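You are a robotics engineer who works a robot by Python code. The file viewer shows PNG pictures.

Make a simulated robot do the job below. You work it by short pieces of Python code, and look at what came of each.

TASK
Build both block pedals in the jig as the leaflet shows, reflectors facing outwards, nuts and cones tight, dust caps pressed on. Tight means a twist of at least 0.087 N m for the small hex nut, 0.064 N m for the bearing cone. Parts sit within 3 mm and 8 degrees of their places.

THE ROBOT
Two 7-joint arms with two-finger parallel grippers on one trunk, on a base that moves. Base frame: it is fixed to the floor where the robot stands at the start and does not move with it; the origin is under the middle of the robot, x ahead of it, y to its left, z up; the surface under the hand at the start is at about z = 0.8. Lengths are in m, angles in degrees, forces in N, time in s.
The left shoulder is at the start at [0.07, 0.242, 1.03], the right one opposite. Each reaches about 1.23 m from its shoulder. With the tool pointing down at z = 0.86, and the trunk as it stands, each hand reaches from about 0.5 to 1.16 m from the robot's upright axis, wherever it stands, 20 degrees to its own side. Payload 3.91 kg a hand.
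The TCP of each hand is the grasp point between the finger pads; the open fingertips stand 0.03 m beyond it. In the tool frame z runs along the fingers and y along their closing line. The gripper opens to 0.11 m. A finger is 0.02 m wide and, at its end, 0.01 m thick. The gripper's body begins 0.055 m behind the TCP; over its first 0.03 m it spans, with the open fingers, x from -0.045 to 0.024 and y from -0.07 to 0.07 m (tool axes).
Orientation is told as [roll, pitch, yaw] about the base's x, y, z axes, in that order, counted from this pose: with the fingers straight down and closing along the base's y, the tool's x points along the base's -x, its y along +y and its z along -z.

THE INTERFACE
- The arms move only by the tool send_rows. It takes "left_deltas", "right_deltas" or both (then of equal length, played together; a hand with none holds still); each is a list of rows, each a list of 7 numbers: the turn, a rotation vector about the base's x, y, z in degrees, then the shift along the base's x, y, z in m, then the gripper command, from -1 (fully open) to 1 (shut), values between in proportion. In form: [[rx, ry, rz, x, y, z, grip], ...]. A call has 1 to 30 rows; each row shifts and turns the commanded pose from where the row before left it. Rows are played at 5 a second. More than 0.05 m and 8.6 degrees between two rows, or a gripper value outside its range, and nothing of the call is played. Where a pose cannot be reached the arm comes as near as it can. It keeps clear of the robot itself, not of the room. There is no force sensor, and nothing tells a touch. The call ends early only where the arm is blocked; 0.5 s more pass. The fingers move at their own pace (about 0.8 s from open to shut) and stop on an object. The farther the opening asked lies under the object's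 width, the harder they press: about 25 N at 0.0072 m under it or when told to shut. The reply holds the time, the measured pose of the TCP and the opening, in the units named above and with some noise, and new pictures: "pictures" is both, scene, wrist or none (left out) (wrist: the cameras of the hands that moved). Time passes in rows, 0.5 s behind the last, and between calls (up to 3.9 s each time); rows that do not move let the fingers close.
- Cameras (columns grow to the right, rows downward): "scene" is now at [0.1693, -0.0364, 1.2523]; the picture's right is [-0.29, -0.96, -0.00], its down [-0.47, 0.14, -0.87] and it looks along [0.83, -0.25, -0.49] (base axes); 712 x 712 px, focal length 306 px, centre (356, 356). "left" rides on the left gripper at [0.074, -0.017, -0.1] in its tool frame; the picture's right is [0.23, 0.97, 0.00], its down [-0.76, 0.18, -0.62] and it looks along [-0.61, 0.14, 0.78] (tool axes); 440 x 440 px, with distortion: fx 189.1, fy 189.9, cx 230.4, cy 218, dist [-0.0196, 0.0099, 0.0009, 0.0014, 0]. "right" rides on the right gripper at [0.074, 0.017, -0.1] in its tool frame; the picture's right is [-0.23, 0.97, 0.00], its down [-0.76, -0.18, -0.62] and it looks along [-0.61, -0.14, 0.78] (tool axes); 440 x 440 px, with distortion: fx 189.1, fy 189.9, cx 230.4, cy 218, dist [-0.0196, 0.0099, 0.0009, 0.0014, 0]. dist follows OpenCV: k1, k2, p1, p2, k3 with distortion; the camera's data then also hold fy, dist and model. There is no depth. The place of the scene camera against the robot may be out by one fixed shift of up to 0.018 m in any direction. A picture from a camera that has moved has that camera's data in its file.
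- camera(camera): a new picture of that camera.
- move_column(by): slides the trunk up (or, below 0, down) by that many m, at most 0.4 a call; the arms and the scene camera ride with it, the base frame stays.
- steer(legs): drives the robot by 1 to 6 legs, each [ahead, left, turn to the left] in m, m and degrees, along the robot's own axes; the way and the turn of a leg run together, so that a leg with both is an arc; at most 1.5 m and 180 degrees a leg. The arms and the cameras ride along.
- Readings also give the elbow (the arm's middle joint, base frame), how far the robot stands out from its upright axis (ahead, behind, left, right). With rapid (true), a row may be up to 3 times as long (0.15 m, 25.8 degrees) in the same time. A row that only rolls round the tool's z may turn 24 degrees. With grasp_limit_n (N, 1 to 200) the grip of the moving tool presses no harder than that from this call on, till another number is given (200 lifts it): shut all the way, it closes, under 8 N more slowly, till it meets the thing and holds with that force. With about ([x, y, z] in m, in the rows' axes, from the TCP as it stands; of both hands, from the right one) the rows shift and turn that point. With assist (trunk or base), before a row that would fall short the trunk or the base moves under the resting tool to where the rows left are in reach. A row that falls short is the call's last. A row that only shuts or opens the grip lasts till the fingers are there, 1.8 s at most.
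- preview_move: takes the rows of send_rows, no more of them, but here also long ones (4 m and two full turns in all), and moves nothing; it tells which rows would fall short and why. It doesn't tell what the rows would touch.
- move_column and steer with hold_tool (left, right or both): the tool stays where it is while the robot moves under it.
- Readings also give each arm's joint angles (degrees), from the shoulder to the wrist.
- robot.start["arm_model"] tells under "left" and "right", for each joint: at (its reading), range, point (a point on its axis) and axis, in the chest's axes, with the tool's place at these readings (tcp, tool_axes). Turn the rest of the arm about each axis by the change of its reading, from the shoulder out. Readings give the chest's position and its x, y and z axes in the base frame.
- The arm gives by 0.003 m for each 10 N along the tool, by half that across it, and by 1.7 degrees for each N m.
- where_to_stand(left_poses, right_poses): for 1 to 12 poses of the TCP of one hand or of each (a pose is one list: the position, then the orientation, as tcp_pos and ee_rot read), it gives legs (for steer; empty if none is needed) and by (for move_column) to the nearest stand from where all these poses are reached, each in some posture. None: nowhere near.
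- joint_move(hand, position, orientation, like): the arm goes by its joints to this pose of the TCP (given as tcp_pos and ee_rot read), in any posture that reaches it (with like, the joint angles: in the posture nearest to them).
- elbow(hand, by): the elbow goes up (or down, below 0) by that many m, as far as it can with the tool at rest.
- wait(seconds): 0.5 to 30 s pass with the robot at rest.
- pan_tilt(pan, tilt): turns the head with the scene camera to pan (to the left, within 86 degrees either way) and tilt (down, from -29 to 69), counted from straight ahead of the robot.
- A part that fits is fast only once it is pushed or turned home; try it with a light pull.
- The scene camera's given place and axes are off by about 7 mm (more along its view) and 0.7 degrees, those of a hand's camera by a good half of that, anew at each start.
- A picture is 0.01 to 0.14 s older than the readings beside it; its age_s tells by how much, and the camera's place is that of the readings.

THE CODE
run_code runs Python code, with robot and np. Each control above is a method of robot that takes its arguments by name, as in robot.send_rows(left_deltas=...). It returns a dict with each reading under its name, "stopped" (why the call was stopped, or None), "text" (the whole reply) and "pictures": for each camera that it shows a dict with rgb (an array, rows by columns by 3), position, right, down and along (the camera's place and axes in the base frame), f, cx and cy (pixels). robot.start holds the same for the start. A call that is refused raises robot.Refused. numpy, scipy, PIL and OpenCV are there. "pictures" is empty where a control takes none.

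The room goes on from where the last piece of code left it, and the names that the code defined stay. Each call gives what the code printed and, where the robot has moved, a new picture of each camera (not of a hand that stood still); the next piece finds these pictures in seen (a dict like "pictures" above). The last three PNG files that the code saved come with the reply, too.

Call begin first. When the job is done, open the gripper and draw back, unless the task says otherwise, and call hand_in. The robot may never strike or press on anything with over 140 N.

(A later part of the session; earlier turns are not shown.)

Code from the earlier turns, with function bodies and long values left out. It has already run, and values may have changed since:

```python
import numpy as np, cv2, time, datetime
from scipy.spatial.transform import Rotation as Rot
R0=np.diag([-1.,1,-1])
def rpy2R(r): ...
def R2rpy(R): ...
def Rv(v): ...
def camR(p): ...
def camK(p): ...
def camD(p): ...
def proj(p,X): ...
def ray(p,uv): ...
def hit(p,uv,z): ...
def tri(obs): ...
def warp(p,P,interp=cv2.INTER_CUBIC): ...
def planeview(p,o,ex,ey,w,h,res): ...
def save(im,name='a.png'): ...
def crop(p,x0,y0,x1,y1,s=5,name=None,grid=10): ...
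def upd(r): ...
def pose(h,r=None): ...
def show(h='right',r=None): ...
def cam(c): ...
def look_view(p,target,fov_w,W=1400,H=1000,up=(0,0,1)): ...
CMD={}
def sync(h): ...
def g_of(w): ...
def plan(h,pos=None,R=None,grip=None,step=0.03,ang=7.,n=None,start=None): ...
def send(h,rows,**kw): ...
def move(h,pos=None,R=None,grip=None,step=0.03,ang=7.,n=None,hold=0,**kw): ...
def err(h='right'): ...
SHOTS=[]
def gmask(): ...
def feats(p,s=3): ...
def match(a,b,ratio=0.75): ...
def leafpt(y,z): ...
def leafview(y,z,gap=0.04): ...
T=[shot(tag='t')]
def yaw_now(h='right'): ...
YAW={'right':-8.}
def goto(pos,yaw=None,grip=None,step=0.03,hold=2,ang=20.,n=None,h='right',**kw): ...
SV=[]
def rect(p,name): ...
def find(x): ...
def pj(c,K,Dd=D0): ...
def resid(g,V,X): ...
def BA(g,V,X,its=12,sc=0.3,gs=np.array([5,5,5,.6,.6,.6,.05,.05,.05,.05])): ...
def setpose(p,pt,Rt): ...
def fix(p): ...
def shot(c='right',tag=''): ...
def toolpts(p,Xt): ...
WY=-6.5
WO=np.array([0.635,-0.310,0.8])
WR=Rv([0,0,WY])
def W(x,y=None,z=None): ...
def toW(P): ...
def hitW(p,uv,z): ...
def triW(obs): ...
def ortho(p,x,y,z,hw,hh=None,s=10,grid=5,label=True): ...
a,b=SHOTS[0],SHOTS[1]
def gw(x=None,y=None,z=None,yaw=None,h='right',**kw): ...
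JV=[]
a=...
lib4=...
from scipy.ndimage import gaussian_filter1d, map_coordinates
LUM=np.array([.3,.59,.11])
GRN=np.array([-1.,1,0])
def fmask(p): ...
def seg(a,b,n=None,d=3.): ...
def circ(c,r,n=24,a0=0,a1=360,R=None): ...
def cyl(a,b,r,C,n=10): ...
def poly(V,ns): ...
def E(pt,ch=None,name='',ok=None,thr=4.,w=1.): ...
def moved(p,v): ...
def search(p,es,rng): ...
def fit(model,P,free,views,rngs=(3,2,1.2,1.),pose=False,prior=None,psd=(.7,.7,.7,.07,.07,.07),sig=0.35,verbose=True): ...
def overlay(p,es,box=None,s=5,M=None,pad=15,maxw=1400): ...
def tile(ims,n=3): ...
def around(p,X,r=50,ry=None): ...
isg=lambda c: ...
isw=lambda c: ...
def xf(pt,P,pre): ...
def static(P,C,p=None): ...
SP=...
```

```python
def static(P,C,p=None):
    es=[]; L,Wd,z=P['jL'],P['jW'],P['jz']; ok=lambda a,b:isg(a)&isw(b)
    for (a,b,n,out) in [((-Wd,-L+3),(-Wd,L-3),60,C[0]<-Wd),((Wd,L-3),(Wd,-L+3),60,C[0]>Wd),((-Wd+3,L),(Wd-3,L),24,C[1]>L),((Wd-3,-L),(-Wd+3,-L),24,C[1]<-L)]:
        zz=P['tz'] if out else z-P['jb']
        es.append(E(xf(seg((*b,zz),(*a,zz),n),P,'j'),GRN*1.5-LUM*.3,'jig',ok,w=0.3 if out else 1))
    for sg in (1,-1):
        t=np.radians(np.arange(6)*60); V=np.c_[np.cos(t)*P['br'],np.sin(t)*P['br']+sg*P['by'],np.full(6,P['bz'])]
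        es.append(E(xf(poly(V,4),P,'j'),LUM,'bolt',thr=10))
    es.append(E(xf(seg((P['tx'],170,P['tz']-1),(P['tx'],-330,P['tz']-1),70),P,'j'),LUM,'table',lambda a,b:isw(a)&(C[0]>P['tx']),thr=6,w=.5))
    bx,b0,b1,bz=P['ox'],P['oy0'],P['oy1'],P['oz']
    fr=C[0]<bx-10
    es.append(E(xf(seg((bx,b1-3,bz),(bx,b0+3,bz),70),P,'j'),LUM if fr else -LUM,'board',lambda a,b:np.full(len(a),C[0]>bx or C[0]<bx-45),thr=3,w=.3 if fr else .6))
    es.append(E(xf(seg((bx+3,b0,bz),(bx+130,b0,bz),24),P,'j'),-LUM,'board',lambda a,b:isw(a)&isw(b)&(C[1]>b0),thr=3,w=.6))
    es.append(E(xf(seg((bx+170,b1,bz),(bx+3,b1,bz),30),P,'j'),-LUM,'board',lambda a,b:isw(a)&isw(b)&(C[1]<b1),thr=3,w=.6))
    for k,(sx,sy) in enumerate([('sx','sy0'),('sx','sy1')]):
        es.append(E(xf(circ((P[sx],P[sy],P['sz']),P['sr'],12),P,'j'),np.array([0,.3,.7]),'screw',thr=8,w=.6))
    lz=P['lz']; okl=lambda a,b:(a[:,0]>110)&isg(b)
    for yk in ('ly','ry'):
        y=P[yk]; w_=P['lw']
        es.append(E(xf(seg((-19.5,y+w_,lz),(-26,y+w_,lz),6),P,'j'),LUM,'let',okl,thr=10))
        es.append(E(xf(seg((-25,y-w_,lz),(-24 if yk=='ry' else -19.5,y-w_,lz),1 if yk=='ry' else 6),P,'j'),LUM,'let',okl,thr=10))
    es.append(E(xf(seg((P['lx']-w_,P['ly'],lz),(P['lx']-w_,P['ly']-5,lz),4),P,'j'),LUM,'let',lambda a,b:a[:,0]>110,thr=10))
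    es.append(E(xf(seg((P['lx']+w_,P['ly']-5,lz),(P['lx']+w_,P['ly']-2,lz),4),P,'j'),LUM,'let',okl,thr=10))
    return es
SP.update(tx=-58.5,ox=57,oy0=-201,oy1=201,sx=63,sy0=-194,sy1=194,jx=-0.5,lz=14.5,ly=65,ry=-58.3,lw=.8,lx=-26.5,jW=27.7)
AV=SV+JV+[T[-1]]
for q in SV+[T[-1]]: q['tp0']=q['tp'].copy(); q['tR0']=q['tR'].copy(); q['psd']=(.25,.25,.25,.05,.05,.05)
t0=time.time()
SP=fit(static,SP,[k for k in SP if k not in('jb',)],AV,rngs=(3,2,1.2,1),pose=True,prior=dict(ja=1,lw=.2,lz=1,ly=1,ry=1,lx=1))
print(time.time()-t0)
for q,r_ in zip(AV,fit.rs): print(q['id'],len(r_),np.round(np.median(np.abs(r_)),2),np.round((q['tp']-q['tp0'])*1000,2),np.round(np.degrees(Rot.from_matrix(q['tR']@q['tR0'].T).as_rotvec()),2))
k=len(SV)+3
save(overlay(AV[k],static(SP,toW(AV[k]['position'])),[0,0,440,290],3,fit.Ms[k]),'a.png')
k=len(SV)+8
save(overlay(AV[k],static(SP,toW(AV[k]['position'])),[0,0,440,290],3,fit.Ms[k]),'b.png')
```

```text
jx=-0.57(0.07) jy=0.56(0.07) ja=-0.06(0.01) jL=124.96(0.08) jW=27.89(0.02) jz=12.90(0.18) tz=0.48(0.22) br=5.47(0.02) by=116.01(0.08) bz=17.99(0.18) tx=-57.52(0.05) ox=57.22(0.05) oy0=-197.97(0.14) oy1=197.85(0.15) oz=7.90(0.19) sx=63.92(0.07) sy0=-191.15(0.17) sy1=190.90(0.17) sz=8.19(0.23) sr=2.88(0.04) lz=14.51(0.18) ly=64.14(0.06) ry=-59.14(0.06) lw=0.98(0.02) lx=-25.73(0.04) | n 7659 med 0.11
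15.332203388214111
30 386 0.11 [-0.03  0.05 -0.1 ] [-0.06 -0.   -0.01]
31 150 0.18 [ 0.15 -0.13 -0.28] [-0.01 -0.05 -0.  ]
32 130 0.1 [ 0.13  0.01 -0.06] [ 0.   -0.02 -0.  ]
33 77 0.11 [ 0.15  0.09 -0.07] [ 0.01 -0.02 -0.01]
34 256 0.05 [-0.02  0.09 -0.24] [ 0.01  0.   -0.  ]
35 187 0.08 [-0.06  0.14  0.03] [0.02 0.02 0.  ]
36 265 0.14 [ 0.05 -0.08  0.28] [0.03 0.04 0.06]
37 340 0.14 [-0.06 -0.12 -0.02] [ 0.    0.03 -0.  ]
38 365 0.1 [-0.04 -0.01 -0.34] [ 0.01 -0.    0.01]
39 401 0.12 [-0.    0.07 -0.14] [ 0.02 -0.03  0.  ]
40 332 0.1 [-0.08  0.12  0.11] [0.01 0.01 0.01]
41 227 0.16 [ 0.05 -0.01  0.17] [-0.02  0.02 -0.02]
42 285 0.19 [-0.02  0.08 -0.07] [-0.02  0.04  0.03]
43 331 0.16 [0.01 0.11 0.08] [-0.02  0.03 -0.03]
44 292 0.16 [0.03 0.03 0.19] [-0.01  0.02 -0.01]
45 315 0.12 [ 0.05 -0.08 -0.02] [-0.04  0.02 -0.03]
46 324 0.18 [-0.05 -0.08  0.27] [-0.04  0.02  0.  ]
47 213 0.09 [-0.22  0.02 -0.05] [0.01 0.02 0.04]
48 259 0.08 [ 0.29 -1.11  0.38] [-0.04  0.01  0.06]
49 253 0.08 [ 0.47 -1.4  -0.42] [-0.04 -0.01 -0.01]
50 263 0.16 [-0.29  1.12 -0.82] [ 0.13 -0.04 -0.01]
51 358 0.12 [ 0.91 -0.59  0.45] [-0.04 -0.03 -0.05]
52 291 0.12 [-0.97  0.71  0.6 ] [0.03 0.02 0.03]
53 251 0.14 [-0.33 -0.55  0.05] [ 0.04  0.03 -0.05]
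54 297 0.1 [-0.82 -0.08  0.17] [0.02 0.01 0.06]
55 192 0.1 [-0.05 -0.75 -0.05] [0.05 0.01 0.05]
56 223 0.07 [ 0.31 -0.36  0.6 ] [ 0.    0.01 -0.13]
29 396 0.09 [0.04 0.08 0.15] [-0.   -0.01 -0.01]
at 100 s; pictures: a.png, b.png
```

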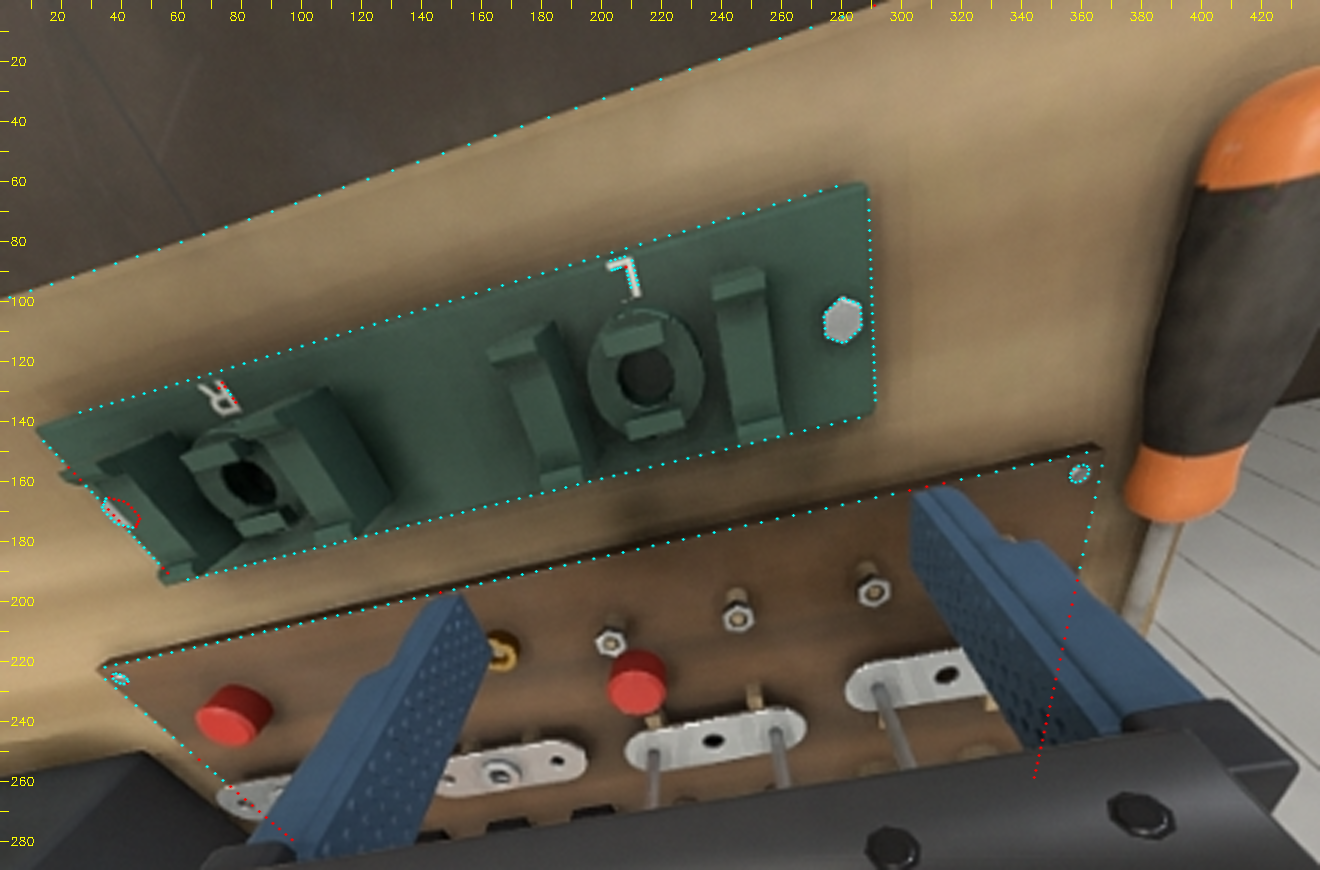

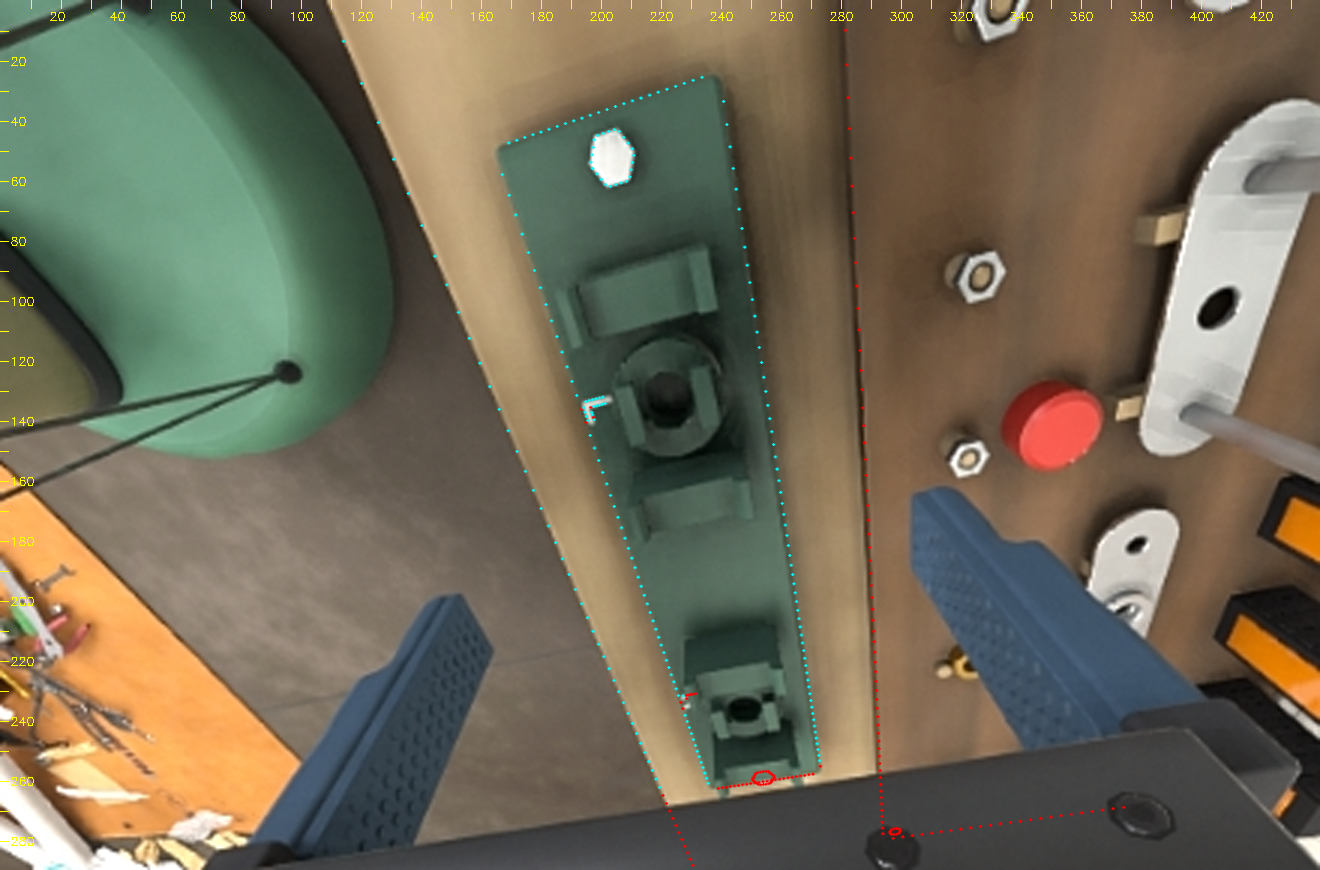

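```python
WO=W(SP['jx'],SP['jy'],0); WY+=SP['ja']; WR=Rv([0,0,WY]); SP.update(jx=0,jy=0,ja=0)
print(WO,WY)
def loc(p,rngs=(2.5,1.3,1),model=None):
    fit(model or static,SP,[],[p],rngs=rngs,pose=True,verbose=False); p['sd']=fit.sd[:3]; p['n']=len(fit.rs[0]); p['med']=np.median(np.abs(fit.rs[0])) if p['n'] else 9; return p
def wrot(R): return Rot.from_matrix(WR.T@R@R0).as_euler('xyz',degrees=True)
def rep(p):
    h=p['cam']; c=toW(p['cmd'][h][0]); return 'id%d cmd %s tcp %s d %s rot %s sd %s n%d m%.2f'%(p['id'],np.round(c,2),np.round(toW(p['tp']),2),np.round(toW(p['tp'])-c,2),np.round(wrot(p['tR']),2),np.round(p.get('sd',0),2),p.get('n',0),p.get('med',0))
t0=time.time()
for q in T: loc(q); print(rep(q))
print(time.time()-t0)
for q in AV: print(rep(q))
```

```text
[ 0.6345 -0.3094  0.8   ] -6.5613574719956915
id9 cmd [ 46.42  -5.35 140.  ] tcp [ 46.23  -6.42 142.94] d [-0.19 -1.07  2.94] rot [-0.02 -0.04 -1.57] sd [0.12 0.13 0.07] n397 m0.09
id10 cmd [ 46.42  -5.35 140.  ] tcp [ 46.01  -6.37 143.17] d [-0.41 -1.02  3.17] rot [-0.02 -0.11 -1.58] sd [0.12 0.13 0.07] n397 m0.09
id11 cmd [ 47.41  -5.23 140.  ] tcp [ 46.59  -5.08 143.44] d [-0.82  0.16  3.44] rot [-0.04 -0.11 -1.58] sd [0.12 0.13 0.07] n397 m0.09
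id12 cmd [ 48.4   -5.12 140.  ] tcp [ 46.49  -5.19 143.43] d [-1.92 -0.07  3.43] rot [-0.03 -0.12 -1.57] sd [0.12 0.13 0.07] n397 m0.09
id13 cmd [ 49.4   -5.01 140.  ] tcp [ 48.05  -3.65 142.67] d [-1.35  1.36  2.67] rot [-0.04 -0.12 -1.58] sd [0.12 0.13 0.07] n390 m0.09
id14 cmd [ 48.4   -5.12 140.  ] tcp [ 46.81  -4.23 141.93] d [-1.59  0.89  1.93] rot [-0.03 -0.13 -1.56] sd [0.12 0.13 0.07] n395 m0.09
id15 cmd [ 47.41  -5.23 140.  ] tcp [ 46.45  -3.32 142.22] d [-0.96  1.91  2.22] rot [-0.04 -0.12 -1.56] sd [0.12 0.13 0.07] n397 m0.08
id16 cmd [ 46.42  -5.35 140.  ] tcp [ 45.42  -3.78 141.49] d [-1.    1.57  1.49] rot [-0.03 -0.11 -1.56] sd [0.12 0.13 0.07] n398 m0.09
id17 cmd [ 46.3   -4.35 140.  ] tcp [ 45.43  -3.77 141.49] d [-0.88  0.59  1.49] rot [-0.03 -0.11 -1.56] sd [0.12 0.13 0.07] n396 m0.09
id18 cmd [ 46.19  -3.36 140.  ] tcp [ 45.96  -2.67 141.67] d [-0.23  0.69  1.67] rot [-0.02 -0.12 -1.57] sd [0.12 0.13 0.07] n395 m0.08
id19 cmd [ 46.07  -2.37 140.  ] tcp [ 45.29  -1.3  141.96] d [-0.78  1.07  1.96] rot [-0.04 -0.11 -1.56] sd [0.12 0.13 0.07] n396 m0.09
id20 cmd [ 46.19  -3.36 140.  ] tcp [ 45.36  -1.35 142.  ] d [-0.83  2.02  2.  ] rot [-0.04 -0.1  -1.56] sd [0.12 0.13 0.07] n393 m0.09
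id21 cmd [ 46.3   -4.35 140.  ] tcp [ 45.4   -2.59 141.46] d [-0.9   1.76  1.46] rot [-0.04 -0.12 -1.57] sd [0.12 0.13 0.07] n395 m0.09
id22 cmd [ 46.42  -5.35 140.  ] tcp [ 45.36  -2.7  141.61] d [-1.05  2.65  1.61] rot [-0.03 -0.12 -1.57] sd [0.12 0.13 0.07] n396 m0.09
id23 cmd [ 46.42  -5.35 139.  ] tcp [ 45.64  -3.78 139.78] d [-0.78  1.57  0.78] rot [-0.03 -0.11 -1.57] sd [0.12 0.13 0.07] n394 m0.09
id24 cmd [ 46.42  -5.35 138.  ] tcp [ 45.53  -3.78 139.09] d [-0.89  1.57  1.09] rot [-0.04 -0.1  -1.56] sd [0.12 0.13 0.07] n395 m0.08
id25 cmd [ 46.42  -5.35 139.  ] tcp [ 45.33  -3.9  140.38] d [-1.08  1.45  1.38] rot [-0.03 -0.13 -1.57] sd [0.12 0.13 0.07] n395 m0.08
id26 cmd [ 46.42  -5.35 140.  ] tcp [ 45.33  -4.07 141.57] d [-1.08  1.28  1.57] rot [-0.02 -0.1  -1.58] sd [0.12 0.13 0.07] n398 m0.09
id27 cmd [ 46.71  -5.31 140.  ] tcp [ 45.34  -4.05 141.54] d [-1.38  1.26  1.54] rot [-0.03 -0.1  -1.57] sd [0.12 0.13 0.07] n397 m0.08
id28 cmd [ 47.01  -5.28 140.  ] tcp [ 45.31  -4.08 141.54] d [-1.71  1.2   1.54] rot [-0.02 -0.11 -1.58] sd [0.12 0.13 0.07] n398 m0.09
id29 cmd [ 46.42  -5.35 140.  ] tcp [ 45.36  -4.09 141.53] d [-1.05  1.26  1.53] rot [-0.01 -0.09 -1.57] sd [0.09 0.11 0.07] n396 m0.08
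1.7268726825714111
id30 cmd [ 57.14  76.41 170.  ] tcp [ 57.55  78.99 171.46] d [0.4  2.58 1.46] rot [-0.11 -0.12 -1.58] sd 0 n0 m0.00
id31 cmd [136.62  85.55 170.  ] tcp [136.36  89.16 172.01] d [-0.27  3.61  2.01] rot [-0.04 -0.08 -1.59] sd 0 n0 m0.00
id32 cmd [148.05 -13.79 170.  ] tcp [148.28 -11.28 171.03] d [0.23 2.51 1.03] rot [-0.05 -0.11 -1.61] sd 0 n0 m0.00
id33 cmd [ 141.89 -135.29  170.  ] tcp [ 138.86 -133.57  172.89] d [-3.03  1.72  2.89] rot [ 0.03 -0.12 -1.56] sd 0 n0 m0.00
id34 cmd [  60.13 -124.56  150.  ] tcp [  58.47 -121.62  150.78] d [-1.66  2.94  0.78] rot [-0.09 -0.16 -1.56] sd 0 n0 m0.00
id35 cmd [ 75.43 -82.54 170.  ] tcp [ 73.27 -81.09 170.19] d [-2.16  1.45  0.19] rot [ -0.21  -0.11 -43.34] sd 0 n0 m0.00
id36 cmd [ 93.01 -60.38 170.  ] tcp [ 91.3  -59.47 172.98] d [-1.71  0.91  2.98] rot [ -0.12  -0.07 -91.46] sd 0 n0 m0.00
id37 cmd [101.45  41.25 170.  ] tcp [ 99.95  42.56 173.2 ] d [-1.51  1.31  3.2 ] rot [ -0.14   0.01 -91.34] sd 0 n0 m0.00
id38 cmd [ 41.85  34.39 170.  ] tcp [ 41.34  36.77 172.02] d [-0.5   2.38  2.02] rot [  0.06  -0.04 -43.61] sd 0 n0 m0.00
id39 cmd [ 44.13  14.52 170.  ] tcp [ 41.85  16.83 172.26] d [-2.28  2.31  2.26] rot [-0.19  0.06 -1.36] sd 0 n0 m0.00
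id40 cmd [ 64.    16.81 170.  ] tcp [ 62.11  17.39 171.99] d [-1.89  0.58  1.99] rot [-0.04 -0.08 41.38] sd 0 n0 m0.00
id41 cmd [ 83.87  19.09 170.  ] tcp [ 81.39  20.61 171.03] d [-2.48  1.52  1.03] rot [ 0.03 -0.15 88.26] sd 0 n0 m0.00
id42 cmd [ 95.3  -80.25 170.  ] tcp [ 93.33 -77.29 170.65] d [-1.96  2.97  0.65] rot [ 0.04 -0.26 88.64] sd 0 n0 m0.00
id43 cmd [ 70.86 -42.8  170.  ] tcp [ 69.01 -42.06 170.13] d [-1.85  0.74  0.13] rot [ -0.14  -0.21 131.53] sd 0 n0 m0.00
id44 cmd [ 68.57 -22.93 170.  ] tcp [ 67.45 -22.39 172.53] d [-1.12  0.54  2.53] rot [ -0.42  -0.31 178.49] sd 0 n0 m0.00
id45 cmd [ 26.55  -7.63 150.  ] tcp [ 24.6   -9.05 151.15] d [-1.95 -1.42  1.15] rot [ -0.39  -0.36 178.41] sd 0 n0 m0.00
id46 cmd [ 28.83 -27.5  150.  ] tcp [ 25.97 -25.75 151.77] d [-2.86  1.75  1.77] rot [ -0.04  -0.23 131.5 ] sd 0 n0 m0.00
id47 cmd [ 46.42  -5.35 150.  ] tcp [ 44.55  -3.87 151.04] d [-1.87  1.47  1.04] rot [ 0.09 -0.21 88.28] sd 0 n0 m0.00
id48 cmd [  0.64 -62.56 100.  ] tcp [ -1.07 -59.8  101.11] d [-1.7   2.76  1.11] rot [-0.5  -0.36 90.12] sd 0 n0 m0.00
id49 cmd [  0.53  39.44 100.  ] tcp [ -1.47  40.91 101.6 ] d [-1.99  1.47  1.6 ] rot [-0.21 -0.26 90.05] sd 0 n0 m0.00
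id50 cmd [  0.5   61.44 100.  ] tcp [ -0.8   63.93 101.8 ] d [-1.3   2.48  1.8 ] rot [-0.37 -0.02 -0.15] sd 0 n0 m0.00
id51 cmd [40.5  61.49 95.  ] tcp [38.58 63.82 96.14] d [-1.92  2.33  1.14] rot [-0.34 -0.04  0.01] sd 0 n0 m0.00
id52 cmd [  0.57  -0.56 100.  ] tcp [ -2.13   2.93 102.98] d [-2.7   3.49  2.98] rot [-0.18 -0.08 -0.01] sd 0 n0 m0.00
id53 cmd [  0.64 -62.56 100.  ] tcp [ -1.15 -59.42 102.11] d [-1.78  3.13  2.11] rot [-0.17 -0.17  0.02] sd 0 n0 m0.00
id54 cmd [ 40.64 -62.51  95.  ] tcp [ 38.76 -61.63  96.6 ] d [-1.88  0.88  1.6 ] rot [-0.08 -0.19  0.02] sd 0 n0 m0.00
id55 cmd [  0.64 -62.56 100.  ] tcp [ -0.74 -60.58 101.03] d [-1.38  1.98  1.03] rot [ -0.51  -0.05 -90.09] sd 0 n0 m0.00
id56 cmd [  0.54  29.44 100.  ] tcp [ -2.22  31.57 101.35] d [-2.76  2.13  1.35] rot [ -0.51   0.1  -90.07] sd 0 n0 m0.00
id29 cmd [ 46.42  -5.35 140.  ] tcp [ 45.36  -4.09 141.53] d [-1.05  1.26  1.53] rot [-0.01 -0.09 -1.57] sd [0.09 0.11 0.07] n396 m0.08
at 100 s; pictures: none, as the robot has not moved
```

```python
def look(c='right',tag='',pr=True):
    p=loc(shot(c,tag))
    if pr: print(rep(p))
    return p
gw(0,62,130,0)
for k,(dx,dy) in enumerate([(0,0),(0,0),(0.5,0),(0.5,0.5),(0,0)]):
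    print('cycle',k)
    gw(dx,62+dy,135); gw(z=120,step=0.002); look()
    for z in (117,114,111,108): gw(z=z,step=0.001,hold=0); look()
```

```text
cycle 0
id57 cmd [ -0.  62. 120.] tcp [ -0.67  64.78 121.11] d [-0.67  2.78  1.11] rot [-0.03 -0.01 -0.01] sd [0.14 0.12 0.15] n282 m0.12
id58 cmd [ -0.  62. 117.] tcp [ -0.88  64.53 118.53] d [-0.88  2.53  1.53] rot [-0.04 -0.01 -0.02] sd [0.14 0.12 0.15] n280 m0.13
id59 cmd [ -0.  62. 114.] tcp [ -1.13  64.52 115.08] d [-1.13  2.52  1.08] rot [-0.1   0.01 -0.03] sd [0.14 0.12 0.15] n279 m0.14
id60 cmd [ -0.  62. 111.] tcp [ -0.8   64.35 111.52] d [-0.8   2.35  0.52] rot [-0.04  0.01 -0.02] sd [0.14 0.11 0.15] n273 m0.14
id61 cmd [ -0.  62. 108.] tcp [ -1.16  64.06 109.57] d [-1.16  2.06  1.57] rot [-0.05  0.01 -0.04] sd [0.13 0.11 0.14] n274 m0.12
cycle 1
id62 cmd [ -0.  62. 120.] tcp [ -1.41  63.89 121.89] d [-1.41  1.89  1.89] rot [-0.03 -0.   -0.03] sd [0.15 0.12 0.15] n284 m0.13
id63 cmd [ -0.  62. 117.] tcp [ -1.64  63.56 118.01] d [-1.64  1.56  1.01] rot [-0.04 -0.   -0.01] sd [0.15 0.12 0.15] n279 m0.13
id64 cmd [ -0.  62. 114.] tcp [ -2.07  64.23 114.28] d [-2.07  2.23  0.28] rot [-0.08  0.   -0.04] sd [0.14 0.12 0.15] n269 m0.12
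id65 cmd [ -0.  62. 111.] tcp [ -2.47  64.13 112.87] d [-2.47  2.13  1.87] rot [-0.05  0.   -0.03] sd [0.14 0.11 0.15] n275 m0.12
id66 cmd [ -0.  62. 108.] tcp [ -2.09  63.45 108.66] d [-2.09  1.45  0.66] rot [-0.02  0.01 -0.03] sd [0.13 0.11 0.14] n270 m0.14
cycle 2
id67 cmd [  0.5  62.  120. ] tcp [ -1.49  64.33 121.01] d [-1.99  2.33  1.01] rot [-0.01 -0.01 -0.02] sd [0.15 0.12 0.15] n278 m0.13
id68 cmd [  0.5  62.  117. ] tcp [ -1.56  64.17 116.82] d [-2.06  2.17 -0.18] rot [-0.09 -0.   -0.03] sd [0.15 0.12 0.15] n271 m0.14
id69 cmd [  0.5  62.  114. ] tcp [ -1.36  64.03 114.61] d [-1.86  2.03  0.61] rot [-0.03 -0.01 -0.02] sd [0.14 0.11 0.15] n278 m0.13
id70 cmd [  0.5  62.  111. ] tcp [ -1.46  63.01 112.57] d [-1.96  1.01  1.57] rot [-0.03 -0.02 -0.03] sd [0.14 0.12 0.15] n272 m0.13
id71 cmd [  0.5  62.  108. ] tcp [ -1.52  63.07 109.54] d [-2.02  1.07  1.54] rot [-0.03  0.   -0.03] sd [0.13 0.11 0.14] n272 m0.13
cycle 3
id72 cmd [  0.5  62.5 120. ] tcp [ -1.39  63.98 119.88] d [-1.89  1.48 -0.12] rot [-0.03 -0.01 -0.01] sd [0.15 0.12 0.15] n275 m0.12
id73 cmd [  0.5  62.5 117. ] tcp [ -1.36  64.74 117.14] d [-1.86  2.24  0.14] rot [-0.02 -0.   -0.02] sd [0.14 0.12 0.15] n280 m0.14
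id74 cmd [  0.5  62.5 114. ] tcp [ -1.18  63.63 114.53] d [-1.68  1.13  0.53] rot [-0.04  0.01 -0.03] sd [0.14 0.12 0.15] n279 m0.13
id75 cmd [  0.5  62.5 111. ] tcp [ -1.74  64.18 111.29] d [-2.24  1.68  0.29] rot [-0.08  0.01 -0.03] sd [0.14 0.11 0.15] n270 m0.12
id76 cmd [  0.5  62.5 108. ] tcp [ -1.85  64.21 108.51] d [-2.35  1.71  0.51] rot [-0.04  0.   -0.02] sd [0.13 0.11 0.14] n272 m0.12
cycle 4
id77 cmd [ -0.  62. 120.] tcp [ -1.87  64.1  120.37] d [-1.87  2.1   0.37] rot [-0.05 -0.   -0.02] sd [0.15 0.12 0.15] n280 m0.13
id78 cmd [ -0.  62. 117.] tcp [ -2.19  63.73 117.32] d [-2.19  1.73  0.32] rot [-0.03 -0.01 -0.02] sd [0.14 0.12 0.15] n279 m0.13
id79 cmd [ -0.  62. 114.] tcp [ -0.85  64.08 114.46] d [-0.85  2.08  0.46] rot [-0.09  0.01 -0.03] sd [0.14 0.11 0.15] n279 m0.13
id80 cmd [ -0.  62. 111.] tcp [ -1.4   64.43 111.63] d [-1.4   2.43  0.63] rot [-0.1   0.   -0.04] sd [0.14 0.11 0.15] n272 m0.11
id81 cmd [ -0.  62. 108.] tcp [ -1.84  63.97 108.84] d [-1.84  1.97  0.84] rot [-0.04 -0.   -0.02] sd [0.14 0.11 0.14] n270 m0.13
at 136 s; pictures: scene, right
```

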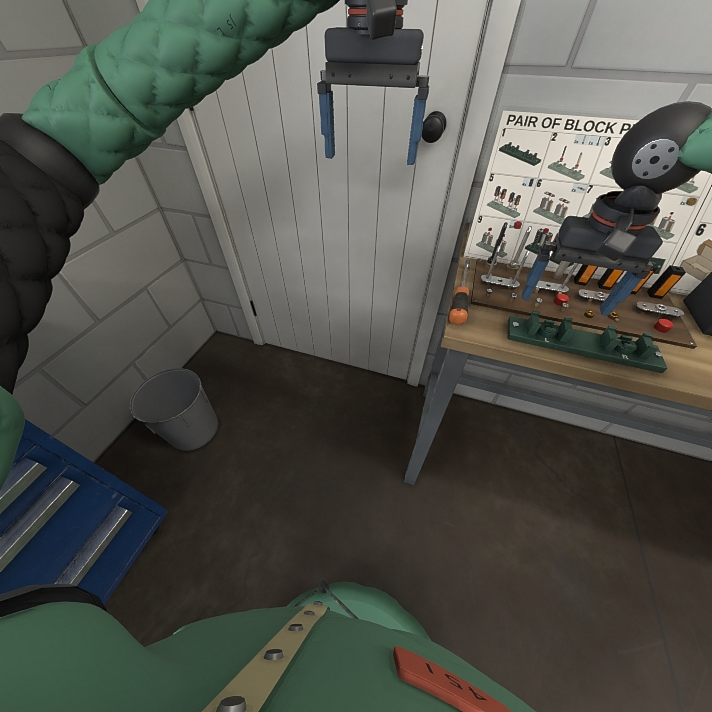

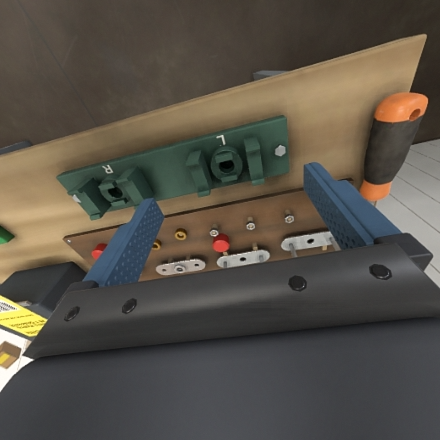

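```python
t0=time.time()
def dd(p): return toW(p['tp'])-toW(p['cmd']['right'][0])
res={}
for name,dz,n,hold in [('1x3mm',3,1,1),('10x0.3mm',3,10,0),('1x1.5mm',1.5,1,1),('4x0.25',1.0,4,0)]:
    gw(0,62,135); gw(z=130,step=0.002); L=[dd(look(pr=False))]
    for k in range(8 if dz>2 else 12):
        gw(z=toW(CMD['right'][0])[2]-dz,n=n,hold=hold); L.append(dd(look(pr=False)))
    L=np.array(L); res[name]=L; print(name,'rms step',np.sqrt((np.diff(L,axis=0)**2).mean(0)),'mean',L.mean(0),'sd',L.std(0)); print(np.round(L.T,2))
print(time.time()-t0)
```

```text
1x3mm rms step [0.3351 0.6009 0.3819] mean [-1.6431  1.9149 -0.273 ] sd [0.2812 0.5099 0.302 ]
[[-1.51 -1.99 -1.41 -1.44 -1.51 -1.31 -1.52 -2.02 -2.08]
 [ 1.58  2.34  2.52  2.38  2.28  1.12  1.09  2.02  1.9 ]
 [ 0.15 -0.46 -0.48 -0.36 -0.08 -0.68 -0.58 -0.19  0.23]]
10x0.3mm rms step [0.6542 0.7853 0.6524] mean [-1.8023  1.7085  0.566 ] sd [0.4873 0.4681 0.401 ]
[[-1.47 -2.4  -1.68 -1.22 -0.94 -2.17 -1.9  -2.01 -2.43]
 [ 1.7   1.56  1.56  1.44  1.28  2.62  1.68  2.41  1.12]
 [ 0.59  0.25  0.65  0.75  0.51  1.19  0.77 -0.35  0.73]]
1x1.5mm rms step [0.4918 0.4208 0.4471] mean [-1.3002  0.9751  0.5897] sd [0.3987 0.3881 0.3899]
[[-1.88 -1.96 -1.3  -1.37 -0.77 -1.67 -1.64 -1.03 -1.33 -0.69 -0.78 -1.36 -1.13]
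 [ 0.67  0.5   0.65  0.6   0.72  1.03  0.83  0.97  1.31  1.41  1.23  1.93  0.82]
 [ 0.5   0.24  0.44  1.24  0.75  1.2   0.89  0.99  0.47  0.3  -0.1   0.58  0.17]]
4x0.25 rms step [0.4881 0.7832 0.6029] mean [-1.808   1.7457 -0.7818] sd [0.4298 0.4459 0.6435]
[[-1.58 -1.9  -0.93 -1.32 -1.92 -1.86 -1.55 -1.71 -1.76 -2.5  -2.67 -1.9  -1.92]
 [ 1.3   2.29  1.37  1.81  2.31  1.11  2.19  1.98  0.83  1.85  1.74  1.85  2.07]
 [-0.12  0.26 -0.15 -0.38 -0.87 -1.32 -0.61 -0.89 -0.08 -1.43 -1.13 -1.46 -2.  ]]
107.41499376296997
at 186 s; pictures: scene, right
```

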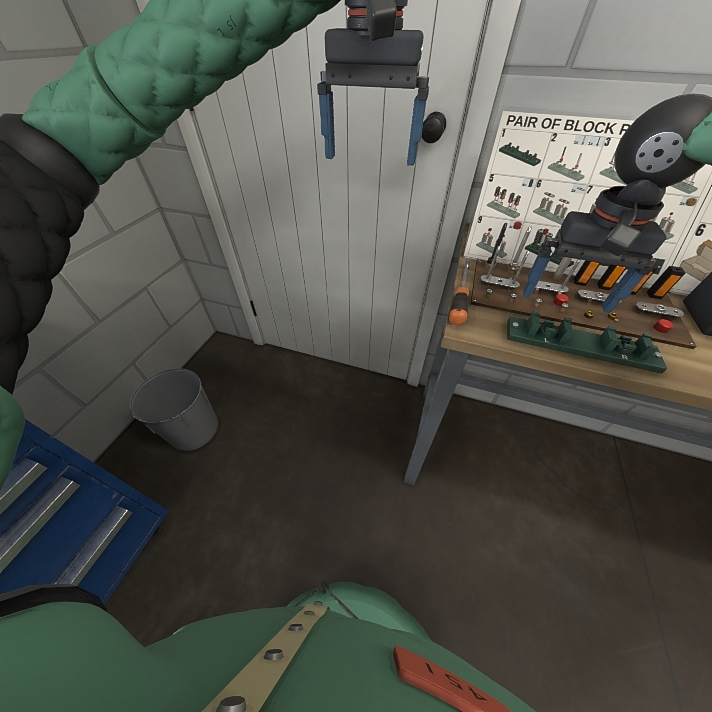

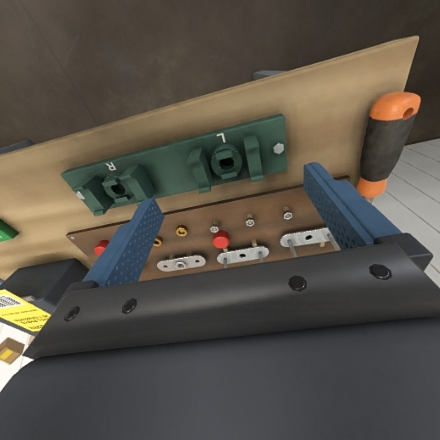

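```python
gw(z=180)
BV=[]
for a in [(150,150,175,0),(220,150,175,0),(240,110,175,0),(200,90,175,-60),(200,110,175,-90),(200,130,175,60)]:
    if abs(a[3]-(YAW['right']-WY))>100: gw(200,110,175,0)
    gw(*a); BV.append(look(tag='back'))
save(tile([crop(q,*around(q,(205,145,50),55),4) for q in BV]))
```

```text
id126 cmd [150. 150. 175.] tcp [150.36 153.22 171.95] d [ 0.36  3.22 -3.05] rot [-0.13  0.01 -0.02] sd [0.22 0.25 0.5 ] n86 m0.24
id127 cmd [220. 150. 175.] tcp [221.03 149.77 172.29] d [ 1.03 -0.23 -2.71] rot [-0.13 -0.   -0.03] sd [0.7  0.26 0.7 ] n17 m0.20
id128 cmd [240. 110. 175.] tcp [238.38 110.87 171.42] d [-1.62  0.87 -3.58] rot [-0.01 -0.   -0.03] sd [0.7  0.3  0.68] n13 m0.07
id129 cmd [200.  90. 175.] tcp [198.42  91.01 171.63] d [-1.58  1.01 -3.37] rot [  0.05  -0.14 -60.05] sd [0.21 0.23 0.32] n240 m0.13
id130 cmd [200. 110. 175.] tcp [199.92 110.18 172.06] d [-0.08  0.18 -2.94] rot [ -0.23   0.19 -90.32] sd [0.25 0.23 0.36] n225 m0.19
id131 cmd [200. 130. 175.] tcp [196.99 131.64 172.83] d [-3.01  1.64 -2.17] rot [-0.31  0.02 60.04] sd [0.31 0.36 0.62] n55 m0.10
at 198 s; pictures: scene, right, a.png
```

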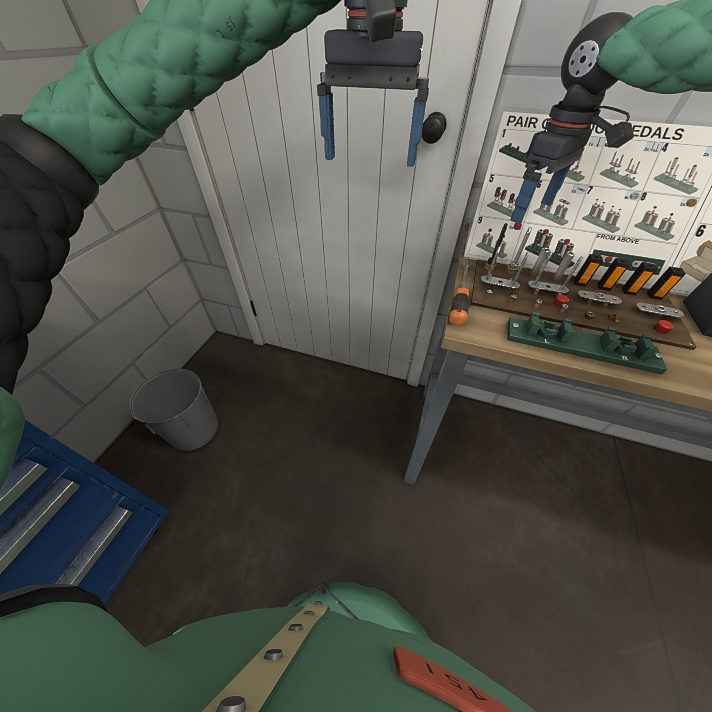

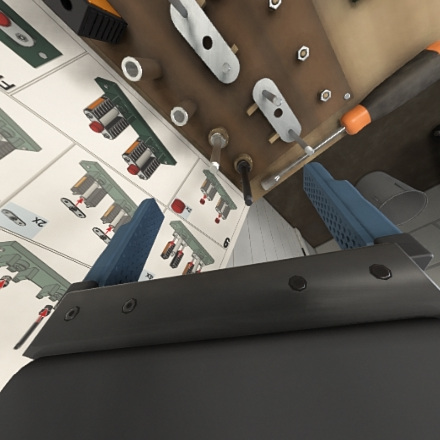

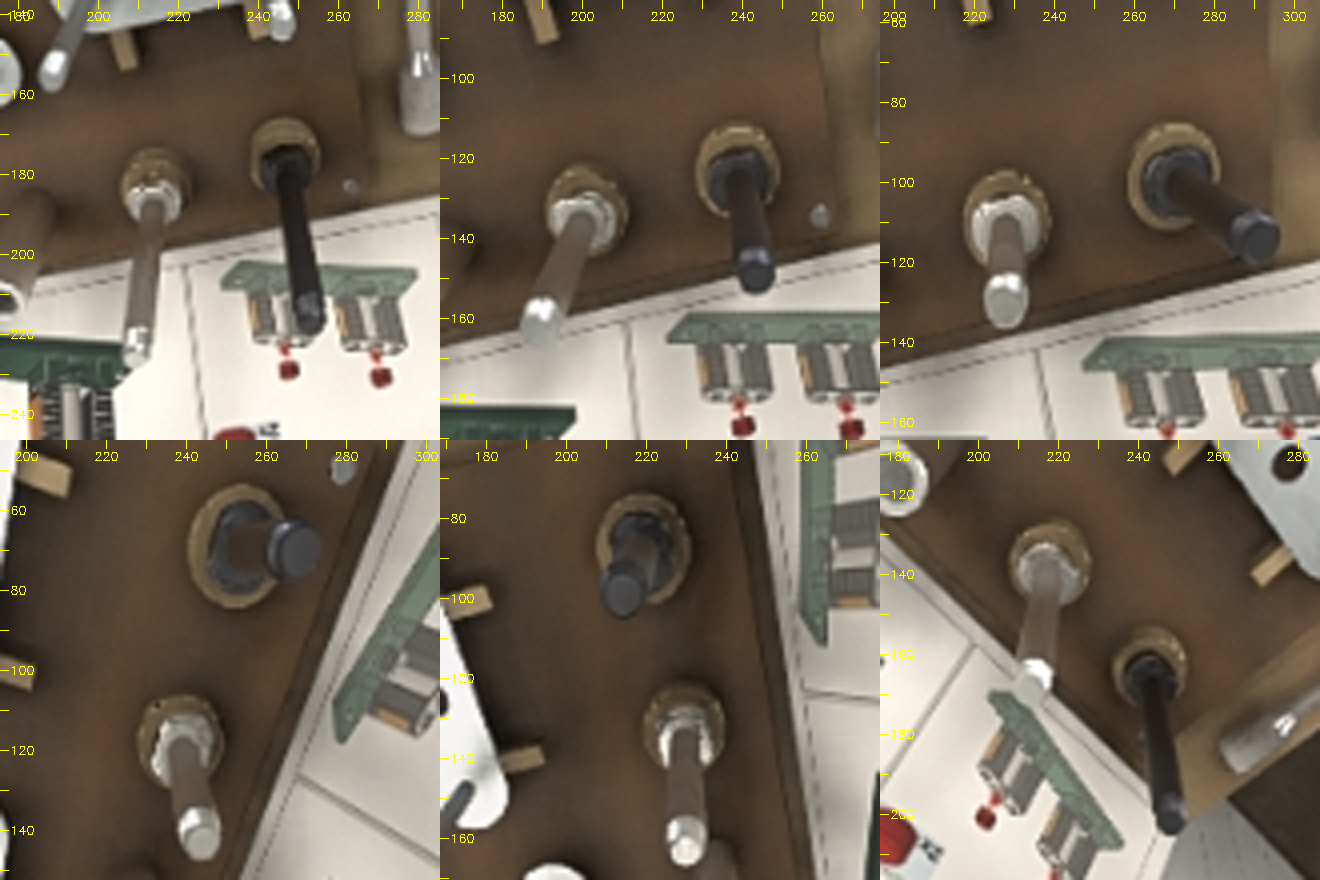

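```python
def m_shaft(P,C,p):
    a=np.array([P['x'],P['y'],P['z0']]); ax=np.array([P['ax'],P['ay'],100.])/100
    s1,s2=cyl(a+ax*P['l0'],a+ax*P['l1'],P['r'],C,14)
    es=[E(s1,P.get('ch'),thr=3),E(s2,P.get('ch'),thr=3)]
    return es
def m_cup(P,C,p): return [E(circ((P['x'],P['y'],P['z']),P['r'],30),LUM,thr=3)]
cups=[]
for y in (168,119):
    cups.append(fit(m_cup,dict(x=199,y=y,z=22,r=12),['x','y','z','r'],BV))
print(triW([(BV[0],(253,215.5)),(BV[1],(243,149)),(BV[2],(290,115)),(BV[3],(267.5,70)),(BV[4],(214,99.5)),(BV[5],(248,201))]))
print(triW([(BV[0],(209.5,226)),(BV[1],(189.5,162)),(BV[2],(228,131)),(BV[3],(243.5,142.5)),(BV[4],(230,162.5)),(BV[5],(213.5,168.5))]))
save(tile([ortho(q,199,y,29,18,s=9) for y in (168,119) for q in BV[1:5]]+[ortho(q,199,y,29,18,s=9) for y in (168,119) for q in (SHOTS[1],SV[1],SV[7],SV[14])],4))
```

```text
x=203.78(0.09) y=167.72(0.06) z=19.89(0.38) r=12.70(0.04) | n [19, 26, 26, 26, 27, 25] med 0.27
x=202.46(0.12) y=119.83(0.10) z=19.98(0.48) r=11.58(0.07) | n [21, 23, 24, 19, 15, 23] med 0.38
(array([203.69, 167.44, 108.62]), np.float64(1.9))
(array([203.62, 119.97, 110.76]), np.float64(1.0))
at 198 s; pictures: a.png
```

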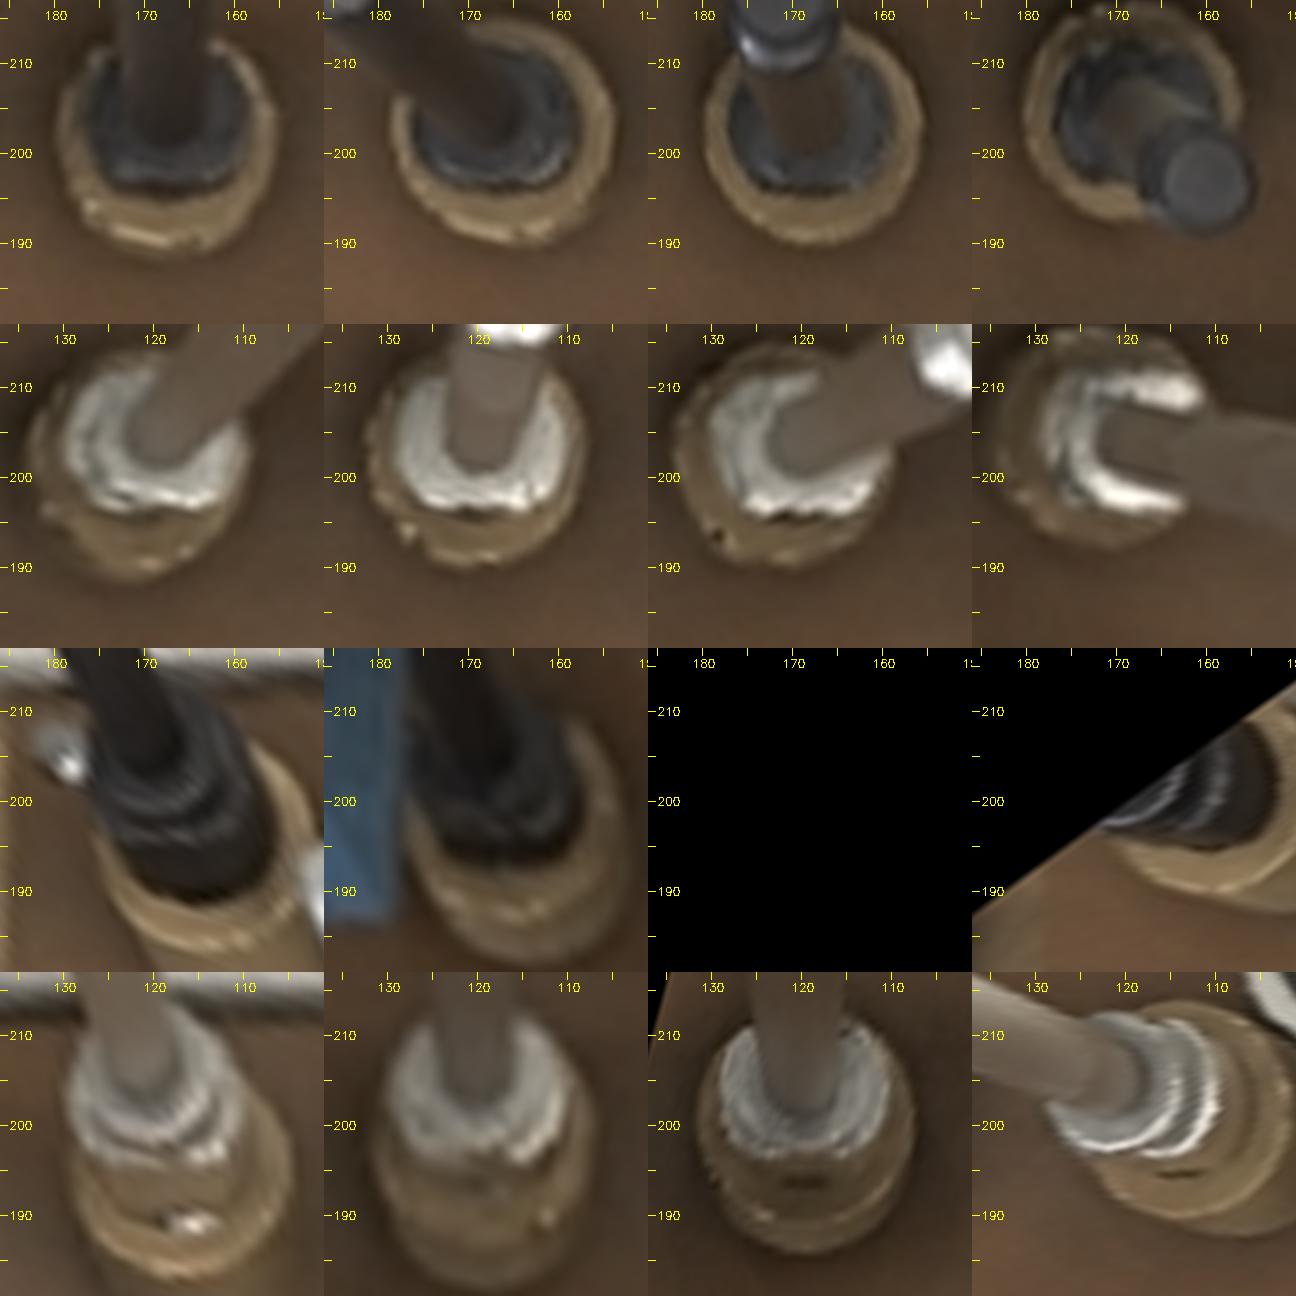

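```python
def m_sock(P,C,p):
    es=[]
    for sg in (1,-1):
        y=sg*P['y']
        if abs(C[1]-y)>130: continue
        for a0 in (50,230):
            es.append(E(circ((P['x'],y,P['z']),P['r'],10,a0,a0+80),-LUM,thr=2.5))
        for sx in (1,-1):
            x0,x1=sorted((sx*P['j0']+P['x'],sx*P['j1']+P['x'])); l=P['jl']
            es.append(E(poly([(x0,y-l,P['jz']),(x1,y-l,P['jz']),(x1,y+l,P['jz']),(x0,y+l,P['jz'])],[3,8,3,8]),LUM,thr=1.5))
    return es or [E(circ((0,0,-500),1,2))]
def m_post(P,C,p):
    es=[]
    for y in (62+P['d'],62-P['d'],-62+P['d'],-62-P['d']):
        if abs(C[1]-y)>130: continue
        l=P['l']
        for sx in (1,-1):
            x0,x1=sorted((sx*P['i'],sx*P['o']))
            es.append(E(poly([(x0,y-l,P['lz']),(x1,y-l,P['lz']),(x1,y+l,P['lz']),(x0,y+l,P['lz'])],[2,6,2,6]),LUM,thr=1.5))
        es.append(E(seg((-10,y-l,P['z']),(10,y-l,P['z']),8),LUM,thr=1.5)); es.append(E(seg((10,y+l,P['z']),(-10,y+l,P['z']),8),LUM,thr=1.5))
    return es or [E(circ((0,0,-500),1,2))]
vs=JV+[SV[i] for i in (0,4,9,14,15,17)]
SK=fit(m_sock,dict(x=0,y=62,z=26,r=7.5,j0=8.2,j1=13,jl=8,jz=32),['x','y','z','r','j0','j1','jl','jz'],vs,rngs=(2,1.5,1,1))
PO=fit(m_post,dict(d=27.5,l=6,i=14,o=17.5,lz=42,z=37),['d','l','i','o','lz','z'],vs,rngs=(2,1.5,1,1))
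save(tile([overlay(q,m_sock(SK,toW(q['position']),q)+m_post(PO,toW(q['position']),q),around(q,(0,y,30),55),6) for q,y in ((JV[3],62),(JV[0],-62),(JV[8],62),(JV[5],-62))],2))
```

```text
x=-0.11(0.02) y=62.02(0.02) z=25.17(0.06) r=7.56(0.02) j0=7.92(0.02) j1=12.96(0.02) jl=7.81(0.03) jz=31.97(0.05) | n 1358 med 0.15
d=26.98(0.01) l=5.88(0.01) i=13.43(0.02) o=17.88(0.02) lz=41.58(0.05) z=36.81(0.04) | n 1711 med 0.17
at 198 s; pictures: a.png
```

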